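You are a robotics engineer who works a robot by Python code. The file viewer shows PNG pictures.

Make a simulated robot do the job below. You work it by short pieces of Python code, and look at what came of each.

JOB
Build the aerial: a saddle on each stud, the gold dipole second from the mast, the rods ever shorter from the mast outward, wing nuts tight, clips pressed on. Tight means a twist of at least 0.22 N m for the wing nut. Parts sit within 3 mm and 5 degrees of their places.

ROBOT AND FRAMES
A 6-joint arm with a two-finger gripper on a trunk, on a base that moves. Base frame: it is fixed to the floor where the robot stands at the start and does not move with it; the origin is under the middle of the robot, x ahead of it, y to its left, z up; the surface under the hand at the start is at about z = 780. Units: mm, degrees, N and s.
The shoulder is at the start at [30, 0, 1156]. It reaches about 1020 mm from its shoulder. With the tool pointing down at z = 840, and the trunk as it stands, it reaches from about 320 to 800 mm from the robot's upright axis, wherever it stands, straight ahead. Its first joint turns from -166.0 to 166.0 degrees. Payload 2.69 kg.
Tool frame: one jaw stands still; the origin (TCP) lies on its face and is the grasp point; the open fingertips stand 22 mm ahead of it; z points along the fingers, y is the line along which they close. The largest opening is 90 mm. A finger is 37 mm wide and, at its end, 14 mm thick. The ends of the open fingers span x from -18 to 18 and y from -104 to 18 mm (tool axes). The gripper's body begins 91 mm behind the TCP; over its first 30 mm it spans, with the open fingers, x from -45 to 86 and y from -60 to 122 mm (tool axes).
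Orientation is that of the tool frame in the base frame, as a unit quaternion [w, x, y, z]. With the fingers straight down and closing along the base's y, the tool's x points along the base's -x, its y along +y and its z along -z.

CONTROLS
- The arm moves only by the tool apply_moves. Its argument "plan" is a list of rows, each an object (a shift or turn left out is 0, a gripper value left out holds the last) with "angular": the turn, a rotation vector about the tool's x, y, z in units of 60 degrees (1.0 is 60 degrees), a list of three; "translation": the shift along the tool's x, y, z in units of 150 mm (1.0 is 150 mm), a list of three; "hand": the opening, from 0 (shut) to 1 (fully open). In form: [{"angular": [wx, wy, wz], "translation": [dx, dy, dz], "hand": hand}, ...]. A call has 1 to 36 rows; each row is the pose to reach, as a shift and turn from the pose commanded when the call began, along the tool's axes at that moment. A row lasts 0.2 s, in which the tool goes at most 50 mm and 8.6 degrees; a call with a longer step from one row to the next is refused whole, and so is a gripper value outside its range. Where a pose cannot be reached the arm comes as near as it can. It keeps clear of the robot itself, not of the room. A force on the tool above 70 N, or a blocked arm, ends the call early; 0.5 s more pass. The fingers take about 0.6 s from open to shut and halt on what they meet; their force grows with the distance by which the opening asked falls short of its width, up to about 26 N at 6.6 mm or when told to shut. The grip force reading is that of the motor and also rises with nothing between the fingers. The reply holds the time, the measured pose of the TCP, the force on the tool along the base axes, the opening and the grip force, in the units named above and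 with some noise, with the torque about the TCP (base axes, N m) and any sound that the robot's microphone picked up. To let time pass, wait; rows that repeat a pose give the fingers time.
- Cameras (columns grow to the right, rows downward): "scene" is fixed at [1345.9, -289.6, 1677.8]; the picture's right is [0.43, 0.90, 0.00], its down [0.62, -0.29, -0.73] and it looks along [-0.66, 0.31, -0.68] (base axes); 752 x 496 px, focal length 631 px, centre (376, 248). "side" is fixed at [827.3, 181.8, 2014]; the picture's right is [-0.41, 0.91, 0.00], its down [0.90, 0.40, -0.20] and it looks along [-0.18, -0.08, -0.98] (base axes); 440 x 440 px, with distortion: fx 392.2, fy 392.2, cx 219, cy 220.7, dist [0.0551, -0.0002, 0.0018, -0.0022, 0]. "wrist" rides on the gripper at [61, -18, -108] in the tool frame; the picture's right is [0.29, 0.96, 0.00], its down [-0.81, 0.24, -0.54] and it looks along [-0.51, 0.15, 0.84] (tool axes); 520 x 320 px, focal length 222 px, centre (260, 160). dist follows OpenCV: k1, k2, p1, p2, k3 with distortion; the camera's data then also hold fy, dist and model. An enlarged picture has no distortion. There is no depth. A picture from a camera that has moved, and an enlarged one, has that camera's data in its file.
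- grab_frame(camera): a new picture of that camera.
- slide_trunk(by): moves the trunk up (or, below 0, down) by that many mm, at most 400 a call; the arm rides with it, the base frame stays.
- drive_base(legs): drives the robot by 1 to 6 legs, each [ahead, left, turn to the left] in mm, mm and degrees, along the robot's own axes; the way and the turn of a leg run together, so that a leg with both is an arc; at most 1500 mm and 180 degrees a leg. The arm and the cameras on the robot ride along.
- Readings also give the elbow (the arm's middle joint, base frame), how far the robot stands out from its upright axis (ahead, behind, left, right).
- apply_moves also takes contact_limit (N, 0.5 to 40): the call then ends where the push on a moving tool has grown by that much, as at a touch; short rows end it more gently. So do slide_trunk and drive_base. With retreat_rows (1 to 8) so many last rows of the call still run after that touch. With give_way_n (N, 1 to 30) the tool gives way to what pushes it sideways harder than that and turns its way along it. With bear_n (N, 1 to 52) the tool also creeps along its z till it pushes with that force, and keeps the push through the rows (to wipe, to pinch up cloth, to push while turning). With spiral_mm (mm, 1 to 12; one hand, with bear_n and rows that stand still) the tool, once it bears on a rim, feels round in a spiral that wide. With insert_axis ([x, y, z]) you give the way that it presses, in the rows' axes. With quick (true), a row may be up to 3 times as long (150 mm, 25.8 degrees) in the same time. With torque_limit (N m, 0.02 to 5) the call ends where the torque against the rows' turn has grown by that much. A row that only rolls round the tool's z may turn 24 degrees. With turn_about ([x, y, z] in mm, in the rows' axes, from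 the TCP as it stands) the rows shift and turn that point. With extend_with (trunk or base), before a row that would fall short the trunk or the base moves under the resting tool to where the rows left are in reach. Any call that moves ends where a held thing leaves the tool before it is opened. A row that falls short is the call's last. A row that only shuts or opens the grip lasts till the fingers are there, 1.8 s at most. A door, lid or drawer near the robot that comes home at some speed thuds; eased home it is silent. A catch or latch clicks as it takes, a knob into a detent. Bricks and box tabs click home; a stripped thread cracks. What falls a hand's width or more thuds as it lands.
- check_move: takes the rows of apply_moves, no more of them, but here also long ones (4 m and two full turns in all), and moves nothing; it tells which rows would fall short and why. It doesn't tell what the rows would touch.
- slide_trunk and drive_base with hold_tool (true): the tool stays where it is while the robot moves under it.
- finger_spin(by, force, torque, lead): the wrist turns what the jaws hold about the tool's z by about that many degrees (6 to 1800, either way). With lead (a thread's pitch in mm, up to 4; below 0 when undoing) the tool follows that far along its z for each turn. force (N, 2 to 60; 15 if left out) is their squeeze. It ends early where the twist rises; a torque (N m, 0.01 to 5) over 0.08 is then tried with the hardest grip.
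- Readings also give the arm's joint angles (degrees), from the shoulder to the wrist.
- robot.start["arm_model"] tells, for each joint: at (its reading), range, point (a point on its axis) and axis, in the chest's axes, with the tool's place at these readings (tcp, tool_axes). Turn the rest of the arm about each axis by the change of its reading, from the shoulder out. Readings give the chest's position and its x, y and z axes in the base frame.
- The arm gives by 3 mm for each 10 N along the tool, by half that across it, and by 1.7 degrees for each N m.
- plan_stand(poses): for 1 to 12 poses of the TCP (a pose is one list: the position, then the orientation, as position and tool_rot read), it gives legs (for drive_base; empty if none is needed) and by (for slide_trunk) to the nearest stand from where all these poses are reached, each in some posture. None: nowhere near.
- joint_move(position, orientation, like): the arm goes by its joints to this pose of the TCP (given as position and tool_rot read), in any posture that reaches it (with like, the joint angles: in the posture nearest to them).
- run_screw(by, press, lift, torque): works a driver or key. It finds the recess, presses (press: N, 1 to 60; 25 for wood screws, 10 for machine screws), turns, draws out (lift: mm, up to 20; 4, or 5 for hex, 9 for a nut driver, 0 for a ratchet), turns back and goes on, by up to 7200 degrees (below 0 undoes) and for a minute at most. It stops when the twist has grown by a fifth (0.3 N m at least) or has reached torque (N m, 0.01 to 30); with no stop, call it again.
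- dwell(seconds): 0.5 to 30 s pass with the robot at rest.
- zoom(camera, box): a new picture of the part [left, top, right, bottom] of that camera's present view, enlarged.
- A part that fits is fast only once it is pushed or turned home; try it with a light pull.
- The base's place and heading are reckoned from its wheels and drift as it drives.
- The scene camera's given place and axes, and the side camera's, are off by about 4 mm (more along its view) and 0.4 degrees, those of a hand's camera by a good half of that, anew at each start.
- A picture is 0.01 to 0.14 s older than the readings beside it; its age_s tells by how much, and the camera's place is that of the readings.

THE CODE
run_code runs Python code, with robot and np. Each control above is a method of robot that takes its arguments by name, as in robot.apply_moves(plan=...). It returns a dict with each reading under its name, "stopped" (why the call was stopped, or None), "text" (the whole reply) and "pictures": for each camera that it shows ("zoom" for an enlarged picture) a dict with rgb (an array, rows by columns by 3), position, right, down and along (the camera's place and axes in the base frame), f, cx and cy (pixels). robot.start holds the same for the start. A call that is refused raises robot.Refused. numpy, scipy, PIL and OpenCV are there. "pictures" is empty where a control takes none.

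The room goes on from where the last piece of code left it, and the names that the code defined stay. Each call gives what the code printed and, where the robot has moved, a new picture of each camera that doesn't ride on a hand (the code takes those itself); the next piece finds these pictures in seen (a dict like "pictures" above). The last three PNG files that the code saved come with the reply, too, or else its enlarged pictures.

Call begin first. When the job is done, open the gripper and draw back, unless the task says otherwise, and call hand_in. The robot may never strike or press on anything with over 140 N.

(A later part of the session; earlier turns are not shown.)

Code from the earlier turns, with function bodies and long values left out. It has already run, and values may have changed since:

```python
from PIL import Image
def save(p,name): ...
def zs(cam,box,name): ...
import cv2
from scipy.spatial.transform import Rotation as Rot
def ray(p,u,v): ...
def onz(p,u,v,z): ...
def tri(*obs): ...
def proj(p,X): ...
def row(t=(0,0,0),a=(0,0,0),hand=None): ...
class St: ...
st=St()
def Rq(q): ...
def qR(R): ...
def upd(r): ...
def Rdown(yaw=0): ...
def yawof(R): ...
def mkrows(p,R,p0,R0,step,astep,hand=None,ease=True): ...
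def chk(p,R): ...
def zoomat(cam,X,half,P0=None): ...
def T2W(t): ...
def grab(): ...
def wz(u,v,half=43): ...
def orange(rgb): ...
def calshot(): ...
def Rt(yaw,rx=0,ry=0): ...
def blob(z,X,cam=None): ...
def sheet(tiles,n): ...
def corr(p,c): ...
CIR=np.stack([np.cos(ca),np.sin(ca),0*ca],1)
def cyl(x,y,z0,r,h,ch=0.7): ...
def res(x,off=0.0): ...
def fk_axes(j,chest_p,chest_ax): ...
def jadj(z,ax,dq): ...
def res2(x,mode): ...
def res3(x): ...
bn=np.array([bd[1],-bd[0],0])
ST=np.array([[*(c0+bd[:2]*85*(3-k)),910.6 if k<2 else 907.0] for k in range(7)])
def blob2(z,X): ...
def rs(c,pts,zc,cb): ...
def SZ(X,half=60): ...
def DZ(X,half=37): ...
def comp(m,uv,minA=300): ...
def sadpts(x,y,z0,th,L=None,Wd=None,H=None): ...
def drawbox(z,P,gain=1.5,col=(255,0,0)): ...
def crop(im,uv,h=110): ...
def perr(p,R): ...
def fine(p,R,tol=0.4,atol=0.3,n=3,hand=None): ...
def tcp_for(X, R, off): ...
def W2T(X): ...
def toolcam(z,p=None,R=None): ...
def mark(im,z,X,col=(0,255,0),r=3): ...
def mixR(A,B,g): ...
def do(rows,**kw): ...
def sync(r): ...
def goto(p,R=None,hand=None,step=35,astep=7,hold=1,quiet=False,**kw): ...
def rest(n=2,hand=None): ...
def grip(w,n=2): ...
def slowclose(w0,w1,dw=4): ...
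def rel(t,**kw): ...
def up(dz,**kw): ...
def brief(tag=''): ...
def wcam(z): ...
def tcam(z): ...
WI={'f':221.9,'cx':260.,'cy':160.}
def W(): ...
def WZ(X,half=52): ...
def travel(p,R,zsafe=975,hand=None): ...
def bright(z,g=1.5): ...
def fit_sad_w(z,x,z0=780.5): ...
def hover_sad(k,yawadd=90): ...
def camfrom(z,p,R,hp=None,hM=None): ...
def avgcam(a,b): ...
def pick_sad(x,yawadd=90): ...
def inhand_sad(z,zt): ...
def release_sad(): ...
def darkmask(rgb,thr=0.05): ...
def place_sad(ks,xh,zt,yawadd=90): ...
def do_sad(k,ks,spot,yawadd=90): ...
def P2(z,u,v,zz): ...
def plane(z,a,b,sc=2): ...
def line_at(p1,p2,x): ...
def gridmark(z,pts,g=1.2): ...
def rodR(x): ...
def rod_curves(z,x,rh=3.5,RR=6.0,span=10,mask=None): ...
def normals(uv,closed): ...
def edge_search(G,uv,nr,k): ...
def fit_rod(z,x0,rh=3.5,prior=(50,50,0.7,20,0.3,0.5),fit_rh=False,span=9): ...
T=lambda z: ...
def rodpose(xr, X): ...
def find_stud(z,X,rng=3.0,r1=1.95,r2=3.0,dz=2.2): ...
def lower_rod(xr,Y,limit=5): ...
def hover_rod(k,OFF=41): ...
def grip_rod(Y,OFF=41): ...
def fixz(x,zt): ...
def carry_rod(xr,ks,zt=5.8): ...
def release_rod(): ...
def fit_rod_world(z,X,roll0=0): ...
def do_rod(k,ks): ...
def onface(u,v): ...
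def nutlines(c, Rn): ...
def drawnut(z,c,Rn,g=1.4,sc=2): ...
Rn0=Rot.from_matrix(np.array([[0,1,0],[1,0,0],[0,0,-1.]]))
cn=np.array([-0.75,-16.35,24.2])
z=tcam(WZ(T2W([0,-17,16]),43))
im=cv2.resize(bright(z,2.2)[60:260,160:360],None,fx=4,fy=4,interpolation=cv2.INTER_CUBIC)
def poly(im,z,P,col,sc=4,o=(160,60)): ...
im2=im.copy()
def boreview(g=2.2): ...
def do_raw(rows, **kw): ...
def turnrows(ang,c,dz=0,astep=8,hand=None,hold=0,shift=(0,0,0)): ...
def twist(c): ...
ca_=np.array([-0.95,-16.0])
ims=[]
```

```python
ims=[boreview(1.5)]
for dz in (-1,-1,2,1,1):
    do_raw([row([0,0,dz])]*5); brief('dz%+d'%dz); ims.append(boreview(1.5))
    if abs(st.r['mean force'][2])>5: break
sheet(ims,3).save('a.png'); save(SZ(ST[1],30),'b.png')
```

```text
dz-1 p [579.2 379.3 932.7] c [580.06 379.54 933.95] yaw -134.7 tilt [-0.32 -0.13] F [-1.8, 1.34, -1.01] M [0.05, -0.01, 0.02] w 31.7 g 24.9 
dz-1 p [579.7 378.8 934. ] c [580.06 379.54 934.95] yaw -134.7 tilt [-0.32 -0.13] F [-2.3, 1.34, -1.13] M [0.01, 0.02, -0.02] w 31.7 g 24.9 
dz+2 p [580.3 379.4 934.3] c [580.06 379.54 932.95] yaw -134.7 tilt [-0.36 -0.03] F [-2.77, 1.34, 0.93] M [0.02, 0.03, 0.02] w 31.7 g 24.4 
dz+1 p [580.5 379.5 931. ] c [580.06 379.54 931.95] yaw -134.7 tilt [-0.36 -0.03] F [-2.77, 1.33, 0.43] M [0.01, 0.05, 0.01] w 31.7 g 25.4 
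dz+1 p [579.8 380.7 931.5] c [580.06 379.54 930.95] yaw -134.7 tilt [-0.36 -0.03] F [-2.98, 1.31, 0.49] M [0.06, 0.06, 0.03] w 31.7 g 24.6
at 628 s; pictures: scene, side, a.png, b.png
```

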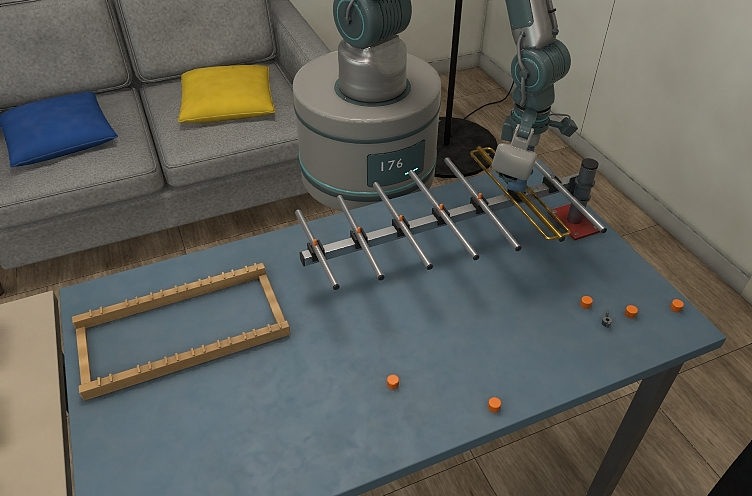

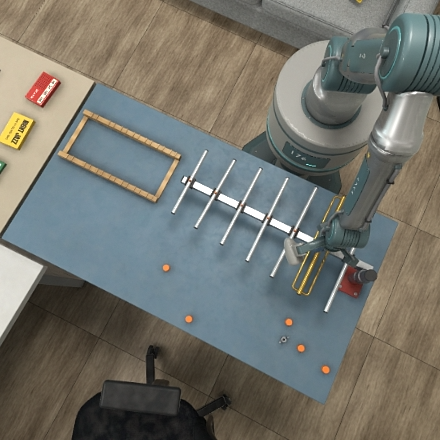

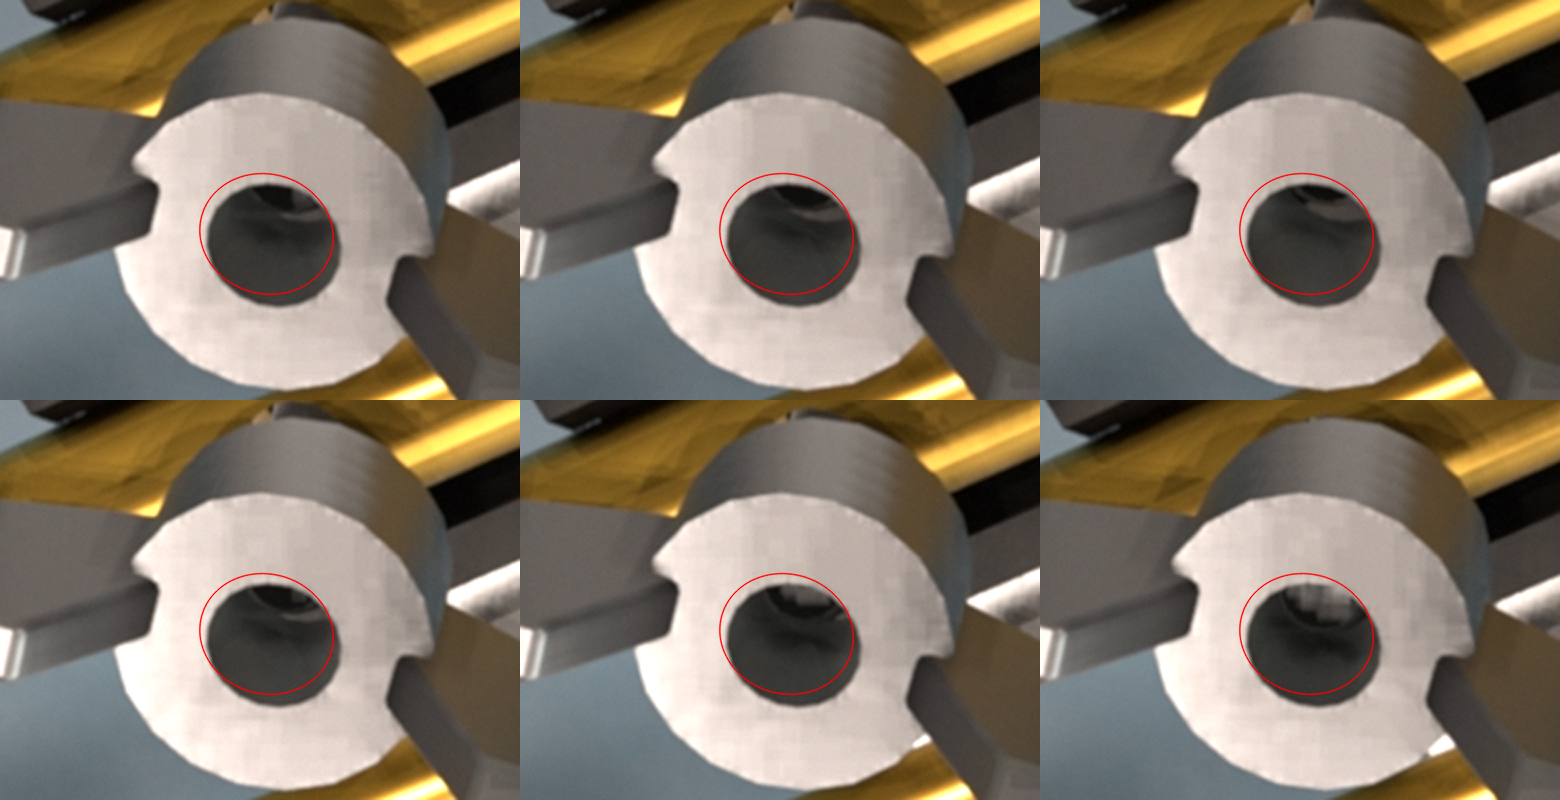

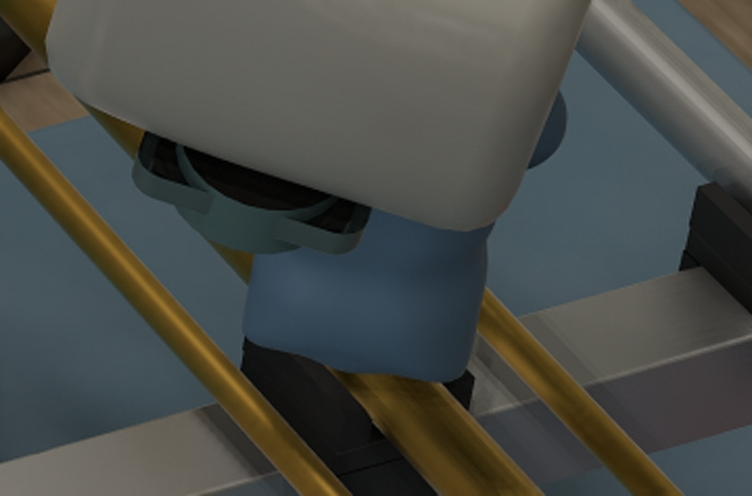

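```python
def relieve(gain=0.15,maxd=1.0,dz=0):
    F=np.array(st.r.get('mean force',st.r['force'])); d=np.r_[F[:2]*gain,0]
    if np.linalg.norm(d)>maxd: d*=maxd/np.linalg.norm(d)
    return do_raw([row(st.cR.inv().apply(d)+[0,0,dz])]*4)
relieve(); brief('rel')
ims=[]
for i in range(9):
    do_raw([row([0,0,1.0])]*4); brief('d%d'%i); ims.append(boreview(1.5))
    if st.r['mean force'][2]>3.5: break
sheet(ims[-6:],3).save('a.png')
```

```text
rel p [579.6 380.9 931.2] c [579.61 379.74 930.95] yaw -134.7 tilt [-0.26  0.02] F [-0.63, 0.08, 0.42] M [0.0, 0.02, 0.01] w 31.4 g 24.8 
d0 p [578.7 379.5 931.3] c [579.61 379.74 929.95] yaw -134.7 tilt [-0.26  0.02] F [-0.02, 0.18, -0.06] M [0.0, 0.01, 0.0] w 31.4 g 24.7 
d1 p [578.7 379.4 931.3] c [579.61 379.74 928.95] yaw -134.7 tilt [-0.26  0.02] F [-0.21, 0.4, -0.17] M [0.01, 0.0, -0.02] w 31.4 g 24.6 
d2 p [579.5 380.4 927.5] c [579.61 379.74 927.95] yaw -134.7 tilt [-0.26  0.02] F [0.49, 0.23, -0.2] M [0.03, -0.01, 0.0] w 31.4 g 24.8 
d3 p [579.6 379.7 926.9] c [579.61 379.74 926.95] yaw -134.7 tilt [-0.26  0.02] F [-0.3, 0.07, -0.07] M [-0.01, -0.04, -0.03] w 31.4 g 24.9 
d4 p [579.7 379.7 926.9] c [579.61 379.74 925.95] yaw -134.7 tilt [-0.26  0.02] F [0.27, -0.02, -0.14] M [0.01, 0.0, -0.02] w 31.4 g 24.4 
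d5 p [580.  380.2 925.3] c [579.61 379.74 924.95] yaw -134.7 tilt [-0.26  0.02] F [-0.93, 0.02, -0.18] M [0.04, 0.01, -0.02] w 31.4 g 25.1 
d6 p [579.8 379.3 922.3] c [579.61 379.74 923.95] yaw -134.7 tilt [-0.41  0.08] F [1.56, -1.78, -0.61] M [0.08, 0.13, 0.01] w 32.2 g 25.4 
d7 p [579.8 379.3 922.3] c [579.61 379.74 922.95] yaw -134.7 tilt [-0.41  0.08] F [1.8, -1.12, 3.22] M [0.09, 0.1, 0.02] w 32.2 g 24.7 
d8 p [579.8 379.3 922.3] c [579.61 379.74 921.95] yaw -134.7 tilt [-0.41  0.08] F [0.97, -1.48, 5.95] M [0.11, 0.17, 0.03] w 32.2 g 25.6
at 637 s; pictures: scene, side, a.png
```

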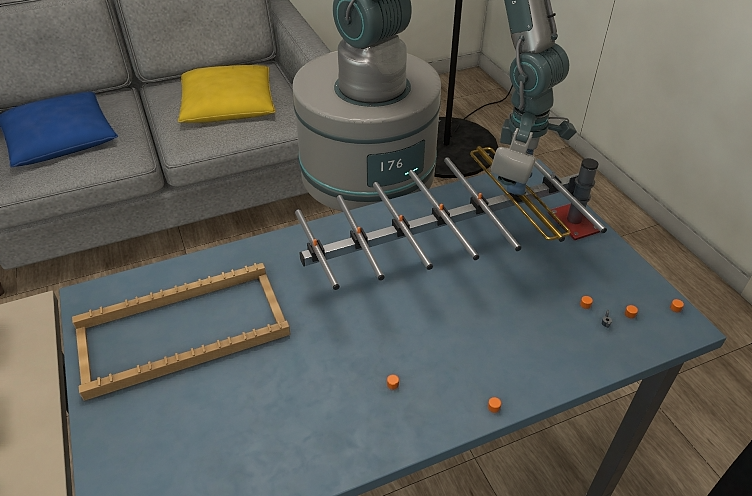

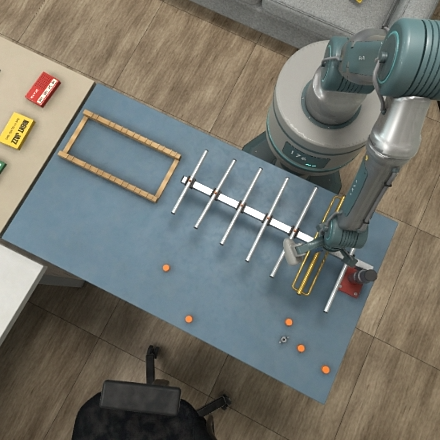

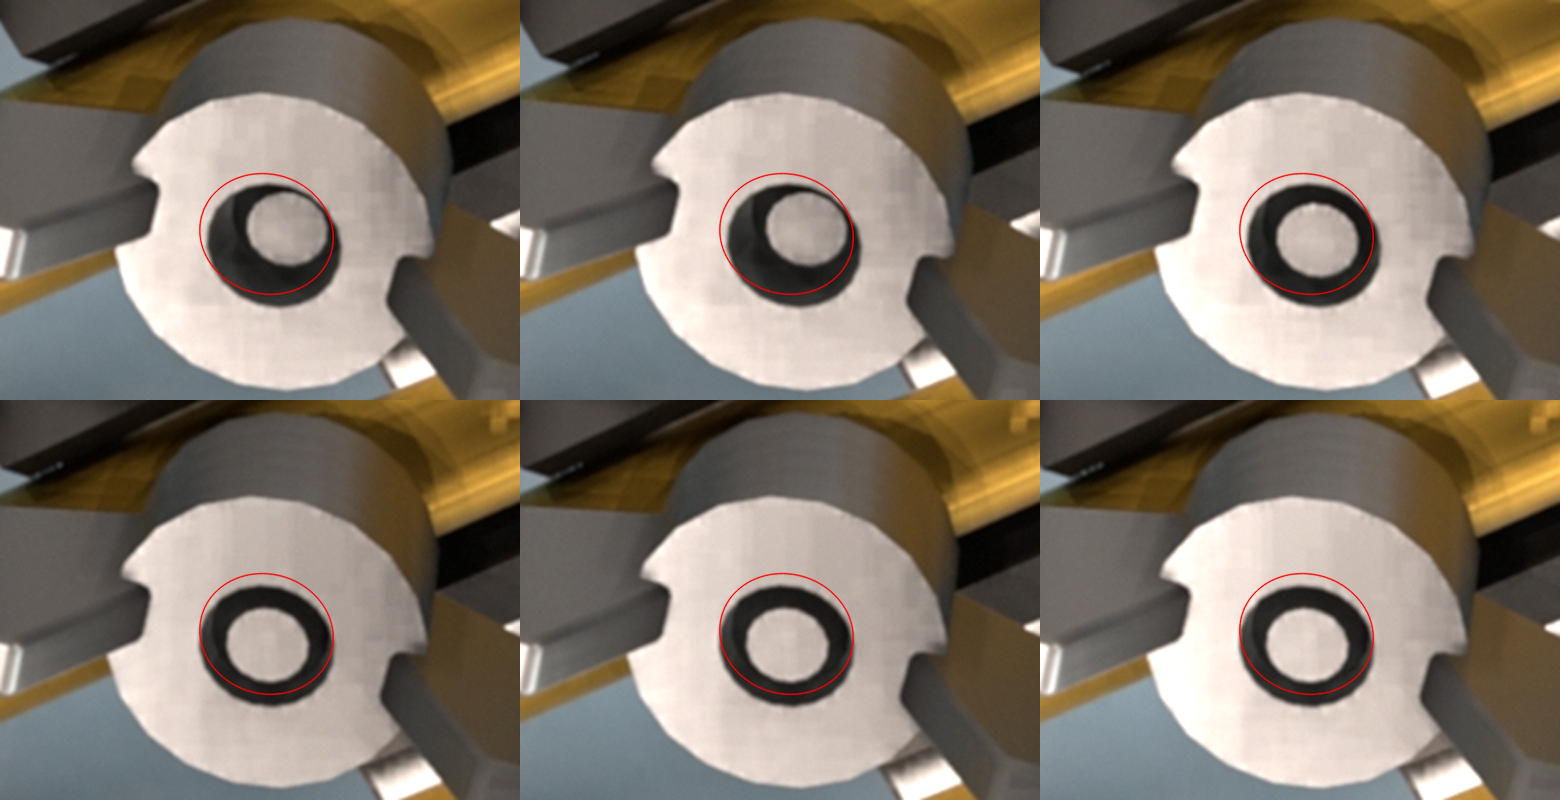

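```python
do_raw([row([0,0,-1.8])]*3); brief('unload')
ca_=np.array([-1.0,-16.3])
def swing_back(ang=180,gap=3.0,wopen=41):
    do_raw([row(hand=wopen/90)]*2)
    do_raw([row([0,gap,0])]*2)
    r=do_raw(turnrows(-ang,ca_-[0,gap],astep=8,hold=2),contact_limit=4)
    return r
r=swing_back(); brief('back'); print(r['stopped'])
zh=tcam(WZ(T2W([0,-19,14]),55)); Image.fromarray(drawnut(zh,[-1,-19.3,st.cp[2]-901.4],Rn0)).save('a.png'); save(SZ(ST[1],30),'b.png')
```

```text
unload p [579.8 379.3 922.3] c [579.61 379.74 923.75] yaw -134.7 tilt [-0.41  0.08] F [1.24, -0.99, 0.84] M [0.13, 0.1, -0.01] w 32.2 g 24.9 
back p [551.8 404.2 922.7] c [553.04 403.51 923.77] yaw 45.0 tilt [ 0.04 -0.11] F [-0.64, -0.45, 0.32] M [-0.01, 0.03, -0.02] w 40.7 g 0.1 
None
at 644 s; pictures: scene, side, a.png, b.png
```

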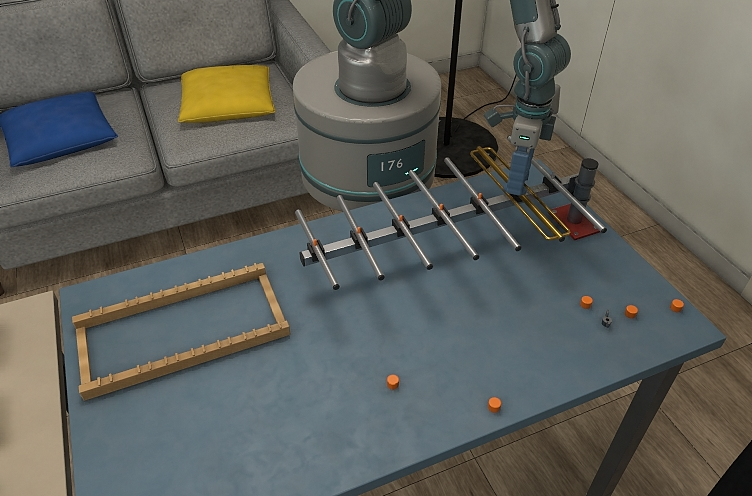

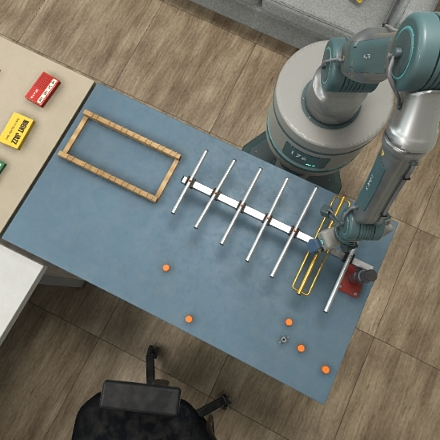

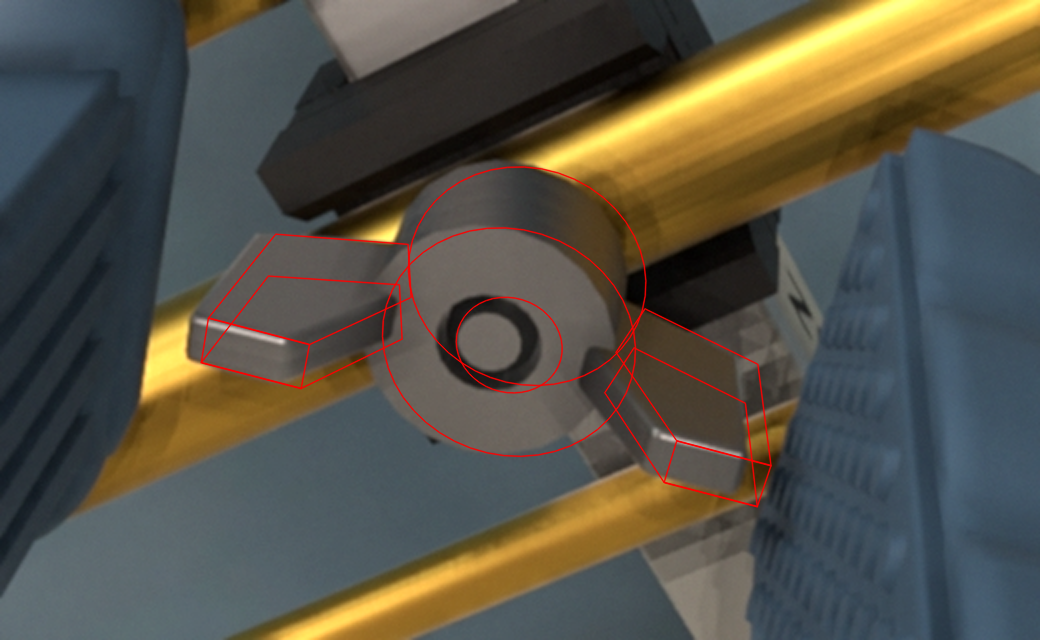

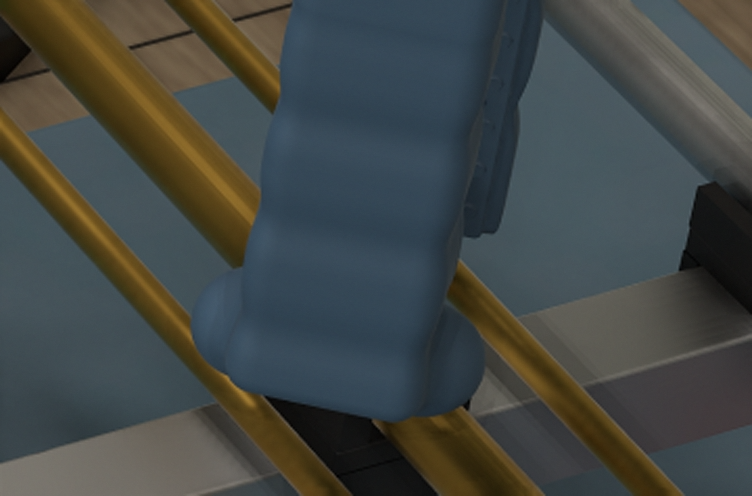

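```python
def see_axis(ks,guess):
    zt=st.cp[2]-ST[ks][2]
    z=tcam(wz(*proj(tcam(WI),[guess[0],guess[1],zt]),50))
    q=toolcam(z,np.zeros(3),Rot.from_euler('x',180,degrees=True))   # z up, for find_stud
    Y,im=find_stud(q,np.array([guess[0],-guess[1],-zt]),rng=2.4)
    return np.array([Y[0],-Y[1]]),im
def regrip(ks,guess=(-1,-19.6),tgt=(-0.9,-16.9)):
    a,im=see_axis(ks,guess); d=a-np.array(tgt); print('axis seen',a)
    assert np.linalg.norm(a-guess)<2.3
    do_raw([row([d[0],d[1],0])]*2)
    ws=[37.5,34,30,26,22,22]; do_raw([row(hand=w/90) for w in ws]+[row(hand=22/90)]); return im
ca_=np.array([-0.9,-16.5])
im0=regrip(1,(-0.8,-20.4)); brief('gripped')
r=do_raw(turnrows(180,ca_,dz=0.5,astep=6,hold=4),torque_limit=0.12); brief('stroke'); print(r['stopped'],'twist %.3f'%twist(ca_))
sheet([im0,bright(WZ(ST[1],50),1.3)],2).save('a.png')
```

```text
axis seen [ -1.2  -20.55]
gripped p [556.6 402.3 923.7] c [555.83 401.14 923.76] yaw 44.9 tilt [-0.17 -0.19] F [-0.15, -0.36, 0.46] M [-0.07, -0.06, 0.03] w 32.0 g 25.2 
stroke p [580.5 379.9 921.6] c [580.42 379.06 923.25] yaw -135.0 tilt [-0.26  0.02] F [-1.37, 0.29, -0.31] M [0.2, 0.21, -0.02] w 32.0 g 24.6 
None twist -0.032
at 655 s; pictures: scene, side, a.png
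```

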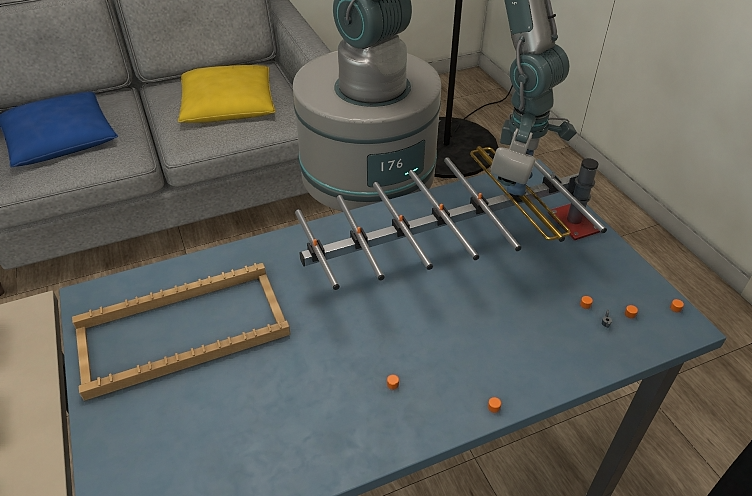

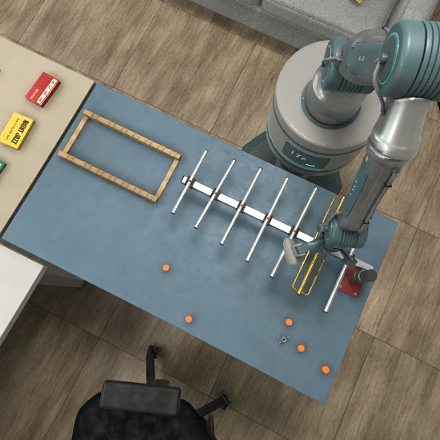

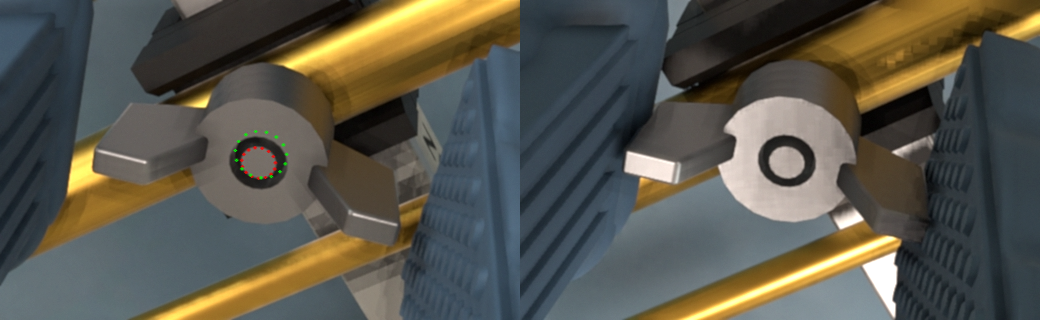

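```python
def stroke(ks,dzup=0,dz=0.5,lim=0.12):
    r=swing_back()
    if r['stopped']: brief('back stopped'); raise RuntimeError(r['stopped'])
    if dzup: do_raw([row([0,0,-dzup])]*2)
    im0=regrip(ks,(-1,-20.2))
    r=do_raw(turnrows(180,ca_,dz=dz,astep=6,hold=4),torque_limit=lim); brief('stroke'); print('   twist %.3f'%twist(ca_),r['stopped'])
    return r,im0
ims=[]
for i in range(3):
    r,im=stroke(1,dzup=3 if i==0 else 0); ims.append(im)
    if r['stopped']: break
ims.append(bright(WZ(ST[1],50),1.3)); sheet(ims,2).save('a.png')
```

```text
axis seen [ -1.75 -19.6 ]
stroke p [576.3 404.3 924.9] c [566.73 392.52 926.05] yaw -31.9 tilt [-0.09 -0.33] F [1.9, -1.4, -0.3] M [-0.03, -0.03, 0.01] w 32.2 g 24.9 STOP
   twist -0.029 stopped in row 15: the torque grew by the amount asked; the commanded pose is now the measured one
at 670 s; pictures: scene, side, a.png
```

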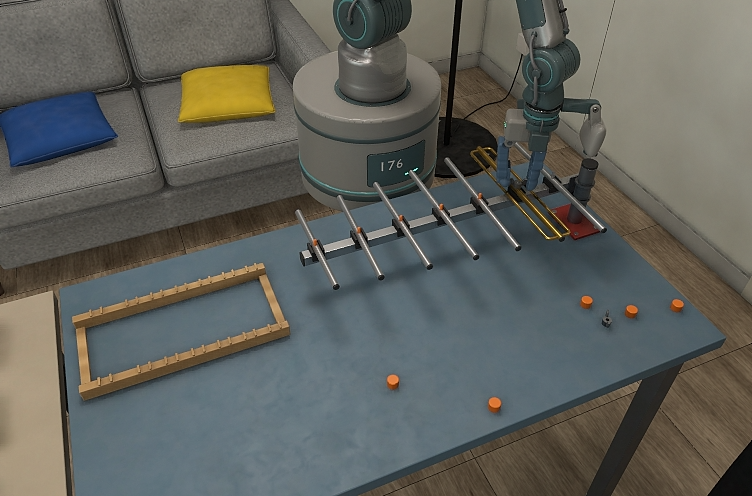

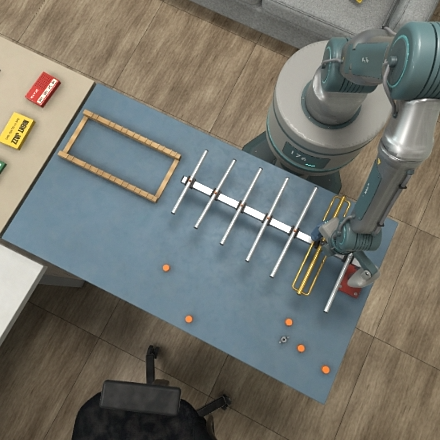

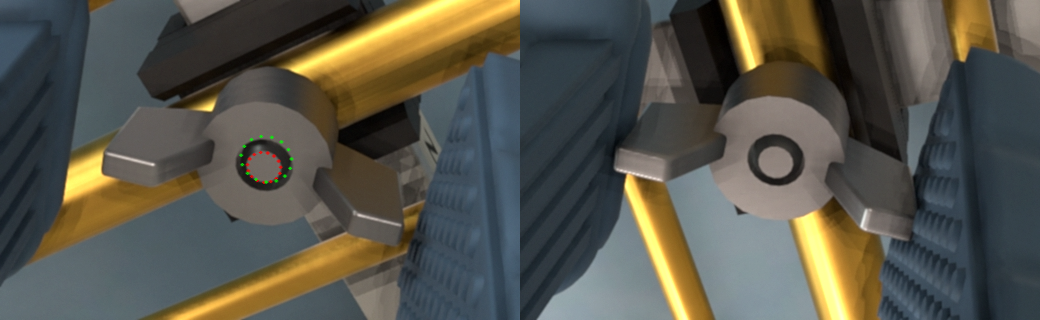

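```python
def resync():
    st.cp=st.mp.copy(); st.cR=st.mR; st.n=1; st.p=st.cp.copy(); st.R=st.cR
def mtwist(n=4):
    v=[];Fs=[]
    for i in range(n):
        do_raw([row()]*3); v.append(-twist(ca_)*-1); Fs.append(st.r['mean force'])
    return np.mean(v),np.mean(Fs,0)
def turn_to(yend,seg=60,lim=0.17,astep=4,pitch=1.0):
    # clockwise until the tool's yaw is yend; returns True if the twist has really risen
    false=0
    while True:
        left=(yawof(st.cR)-yend+20)%360-20
        if left<0.5: return False
        a=min(seg,left)
        r=do_raw(turnrows(a,ca_,dz=pitch*a/360,astep=astep,hold=3),torque_limit=lim)
        if r['stopped']:
            resync(); print('  stopped',r['stopped'][:60],'moment',r['moment'],'F',r['force'])
            tw,F=mtwist(2); print('  yaw %.1f twist %.3f'%(yawof(st.mR),tw),F)
            false+=1
            if abs(tw)>0.09 or false>=2: return True
        else:
            F=np.array(r['mean force']); tw=twist(ca_)
            print('  yaw %.1f twist %.3f'%(yawof(st.mR),tw),F,r['moment'],'z',st.mp[2])
            if abs(tw)>0.12: return True
        F=np.array(st.r['mean force'])
        if np.linalg.norm(F)>1.2: relieve(0.15,0.8,dz=float(np.clip(-F[2]*0.3,-0.8,0.8)))
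resync(); print(mtwist(3))
print(turn_to(-135))
save(WZ(ST[1],50),'a.png')
```

```text
(np.float64(-0.007773324038812795), array([ 1.3 , -1.13,  0.62]))
  yaw -92.1 twist 0.005 [-1.3  -0.35  0.61] [0.0, 0.27, 0.01] z 924.5
  yaw -135.3 twist 0.010 [-3.78  0.94  0.41] [0.0, 0.01, 0.04] z 923.7
False
at 681 s; pictures: scene, side, a.png
```

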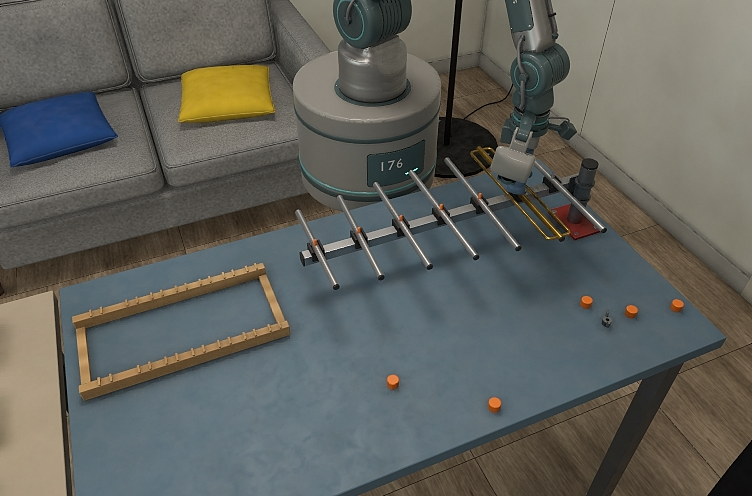

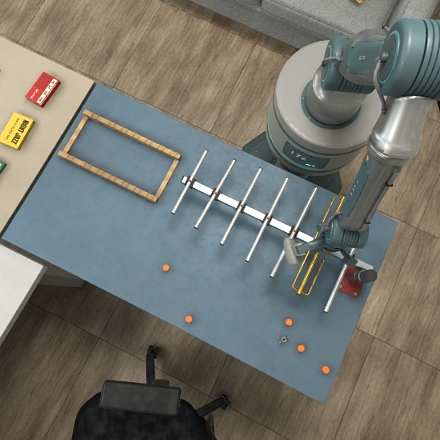

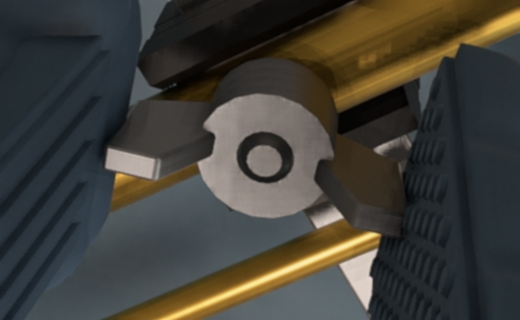

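```python
def next_stroke(ks,yend,zwant=925.3):
    r=swing_back()
    if r['stopped']: brief('back stopped'); raise RuntimeError(r['stopped'])
    dz=np.clip(zwant-(st.cp[2]+st.mp[2])/2,-1.5,1.5)
    do_raw([row([0,0,-dz])]*2)
    im0=regrip(ks,(-1,-20.0))
    if np.linalg.norm(st.r['mean force'])>1.5: relieve(0.15,0.8)
    return turn_to(yend),im0
ims=[]
for i in range(4):
    done,im=next_stroke(1,-135); ims.append(im); print('stroke',i,done)
    if done: break
ims.append(bright(WZ(ST[1],50),1.3)); sheet(ims,3).save('a.png')
```

```text
axis seen [ -1.45 -19.45]
  yaw -15.2 twist 0.007 [ 5.76 -2.91  0.16] [-0.07, -0.02, 0.11] z 923.7
  yaw -75.2 twist 0.003 [-2.25 -2.43  0.77] [-0.02, 0.13, 0.03] z 924.0
  yaw -135.1 twist 0.016 [-2.79 -0.28 -0.01] [0.17, 0.22, 0.05] z 924.7
stroke 0 False
axis seen [ -2.55 -19.8 ]
  yaw -15.2 twist 0.024 [ 2.72 -3.44  0.13] [-0.15, 0.0, 0.08] z 923.6
  yaw -75.5 twist -0.016 [-0.93 -4.48  0.17] [-0.07, 0.03, 0.05] z 923.4
  yaw -135.2 twist 0.028 [-4.62 -0.89 -0.05] [0.12, 0.21, 0.09] z 923.8
stroke 1 False
axis seen [ -1.45 -19.35]
  yaw -14.8 twist 0.001 [ 2.33 -3.31  0.03] [0.0, -0.03, 0.05] z 924.0
  yaw -75.3 twist 0.028 [-1.55 -1.9   0.3 ] [0.02, -0.03, 0.05] z 923.4
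  yaw -135.1 twist 0.009 [-4.31 -0.31 -0.11] [-0.01, 0.0, 0.06] z 922.8
stroke 2 False
axis seen [ -1.8  -19.95]
  yaw -14.9 twist 0.014 [ 3.24 -1.18 -0.07] [0.0, -0.02, 0.07] z 924.8
  yaw -75.3 twist 0.011 [-1.8  -2.42 -0.21] [-0.03, 0.09, 0.04] z 925.7
  yaw -135.2 twist 0.009 [-3.86 -0.71  0.41] [0.12, 0.14, 0.06] z 924.7
stroke 3 False
at 784 s; pictures: scene, side, a.png
```

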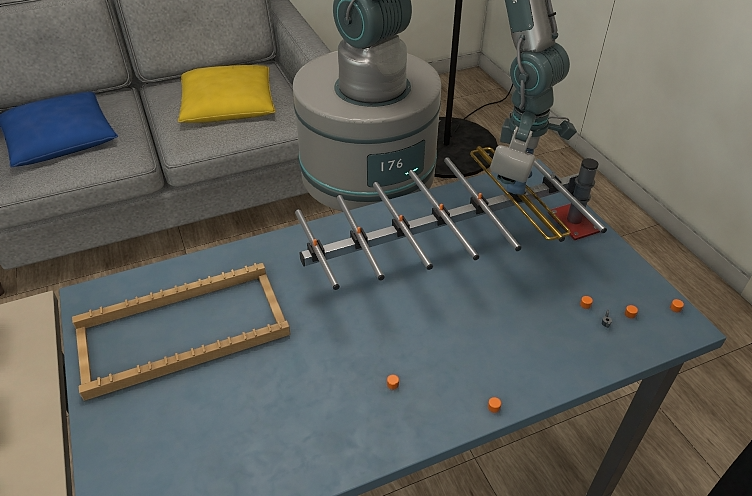

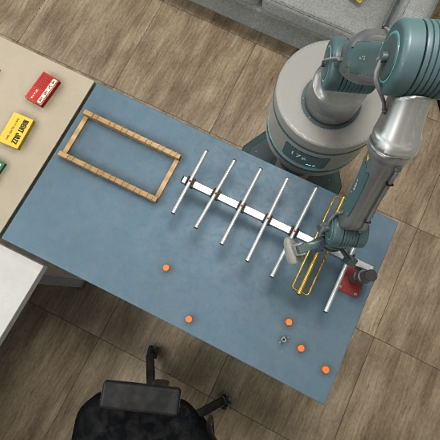

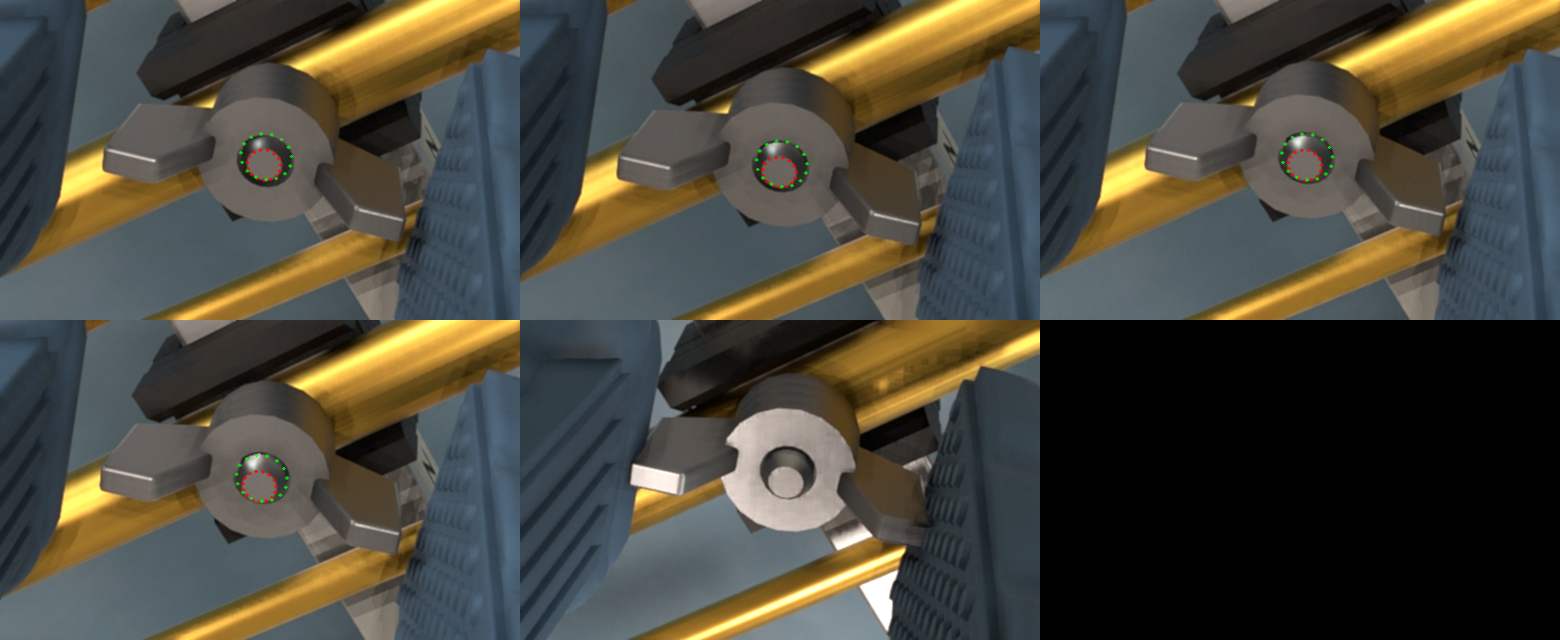

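```python
ca_=np.array([-0.3,-16.8])
ims=[]
for i in range(4):
    done,im=next_stroke(1,-135,924.5); ims.append(im); print('stroke',i,done)
    if done: break
ims.append(bright(WZ(ST[1],50),1.3)); sheet(ims,3).save('a.png'); brief()
```

```text
axis seen [ -0.05 -19.8 ]
  yaw -15.3 twist -0.029 [ 1.05 -0.48  0.8 ] [0.0, 0.02, -0.01] z 923.8
  yaw -75.5 twist -0.032 [-1.77  1.26 -0.25] [-0.03, 0.16, -0.06] z 924.3
  yaw -135.6 twist 0.047 [ 1.93  3.67 -0.49] [0.03, -0.06, -0.02] z 923.6
stroke 0 False
axis seen [ -0.15 -20.85]
  yaw -15.2 twist -0.005 [-0.87  0.32  0.17] [0.01, 0.0, -0.02] z 924.5
  yaw -75.5 twist -0.037 [-0.22  1.37 -0.22] [-0.04, 0.1, -0.06] z 922.7
  yaw -135.5 twist 0.067 [ 1.67  3.95 -1.31] [0.01, -0.03, 0.0] z 923.4
stroke 1 False
axis seen [ -1.05 -20.2 ]
  stopped stopped in row 7: the torque grew by the amount asked; the c moment [-0.02, 0.02, 0.0] F [2.9, -1.4, 0.8]
  yaw 21.4 twist -0.029 [ 2.16 -1.4   0.38]
  stopped stopped in row 6: the torque grew by the amount asked; the c moment [0.07, 0.0, -0.03] F [-0.6, -1.9, 0.2]
  yaw 2.1 twist -0.007 [ 0.78 -1.52  0.28]
stroke 2 True
 p [567.3 407.1 923.4] c [567.4 407.1 923.5] yaw 2.1 tilt [ 0.01 -0.8 ] F [0.87, -1.6, 0.33] M [-0.06, -0.02, 0.05] w 31.9 g 24.8
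at 852 s; pictures: scene, side, a.png
```

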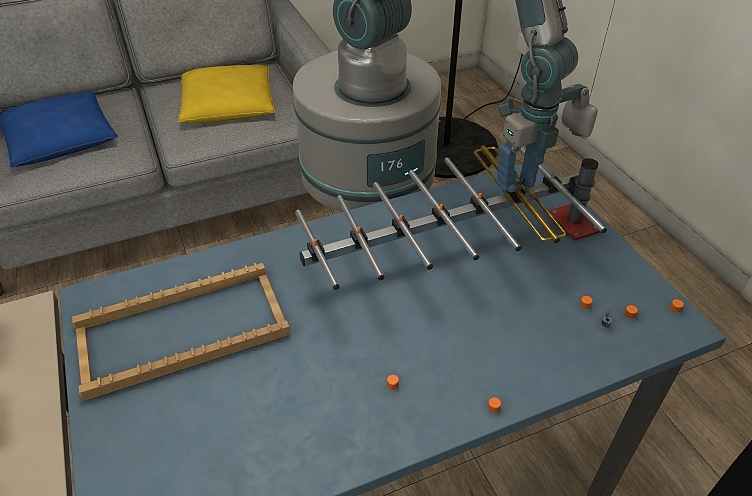

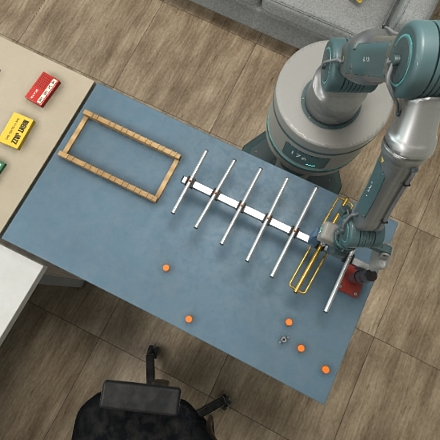

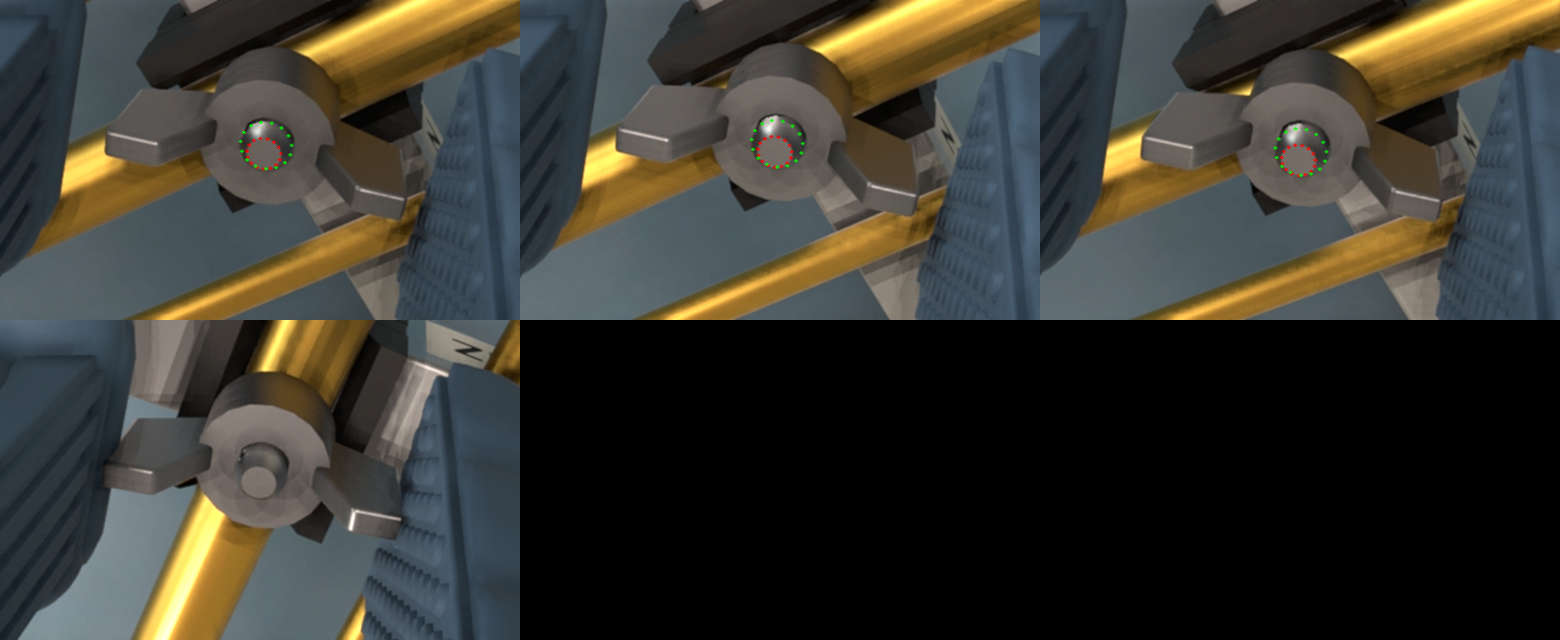

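```python
def tw_now(n=3):
    v=[]
    for i in range(n):
        do_raw([row()]*2); v.append(twist(ca_))
    return np.mean(v)
def tighten(target=0.31,stepdeg=1.0,nmax=30):
    hist=[]
    for i in range(nmax):
        r=do_raw(turnrows(stepdeg,ca_,astep=1,hold=3)); t=twist(ca_)
        if t>target-0.08: t=(t+2*tw_now(2))/3
        hist.append(t); print('  yaw %.1f cmd %.1f twist %.3f'%(yawof(st.mR),yawof(st.cR),t),st.r['mean force'],st.r['moment'],st.r['width'],[l for l in r['text'].split('\n') if 'sound' in l or 'crack' in l])
        if t>target: break
    return hist
h=tighten(nmax=8)
save(WZ(ST[1],50),'a.png')
```

```text
yaw 1.4 cmd 0.9 twist 0.068 [1.99, -1.57, 0.4] [0.03, -0.06, 0.1] 31.9 []
  yaw 0.5 cmd -0.1 twist 0.078 [2.55, -1.71, 0.35] [0.0, -0.03, 0.12] 31.9 []
  yaw -0.7 cmd -1.1 twist 0.022 [2.84, -1.15, 0.8] [0.01, -0.06, 0.07] 31.9 []
  yaw -1.5 cmd -2.1 twist 0.074 [-0.21, 0.33, 0.98] [0.06, 0.0, 0.07] 31.9 []
  yaw -2.9 cmd -3.1 twist 0.075 [-0.88, 0.46, 0.76] [0.01, 0.0, 0.06] 31.9 []
  yaw -3.7 cmd -4.1 twist 0.044 [-2.09, -1.91, 0.94] [-0.1, 0.0, 0.01] 31.9 []
  yaw -4.7 cmd -5.1 twist 0.066 [-2.28, -1.66, 1.49] [-0.18, 0.0, 0.03] 31.9 []
  yaw -5.8 cmd -6.1 twist 0.113 [-2.12, -2.08, 1.09] [-0.13, -0.02, 0.08] 31.9 []
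at 859 s; pictures: scene, side, a.png
```

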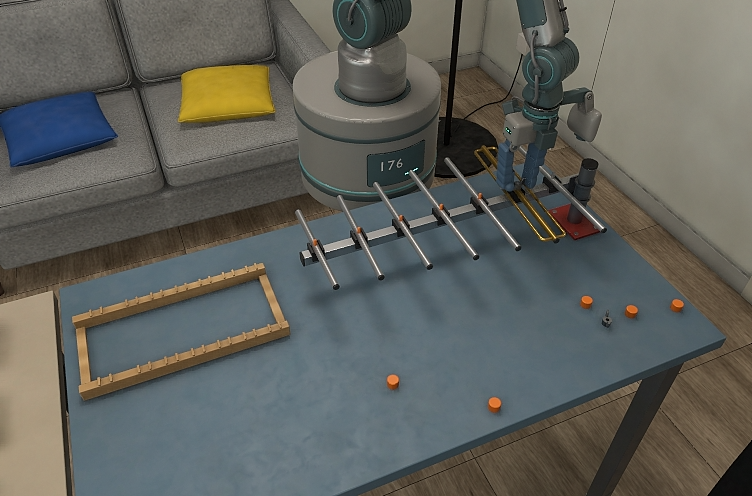

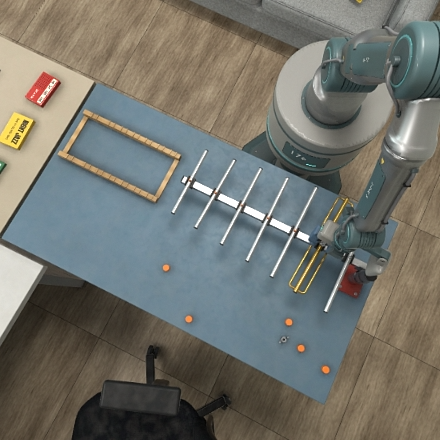

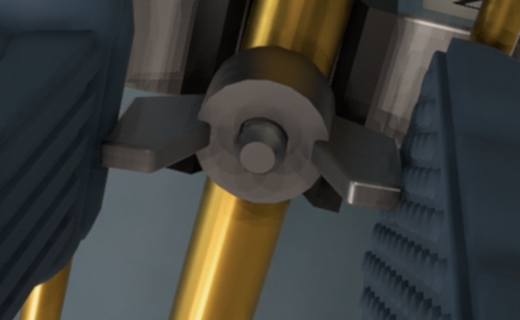

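```python
def endview(ks,half,sgn,hw=22):
    X=ST[ks]*[1,1,0]+[0,0,891]+sgn*bn*half
    z=SZ(X,hw); im=bright(z,1.3)
    for a in (-6,-5,-4,-3,-2,-1,0,1,2,3):
        P=ST[ks]*[1,1,0]+[0,0,891]+Rot.from_euler('z',a,degrees=True).apply(sgn*bn*half)
        mark(im,z,[P],(0,255,0) if a==0 else (255,0,0),2)
    return im,z
a,za1=endview(1,156,1); b,za2=endview(1,156,-1)
sheet([a,b],2).save('a.png')
z=DZ(ST[1]+bn*110-[0,0,20],37); im=bright(z,1.0)
for a in range(-6,4): mark(im,z,[ST[1]*[1,1,0]+[0,0,891]+Rot.from_euler('z',a,degrees=True).apply(bn*156)],(0,255,0) if a==0 else (255,0,0),1.5)
Image.fromarray(im).resize((880,880)).save('b.png')
```

```text
at 859 s; pictures: a.png, b.png
```

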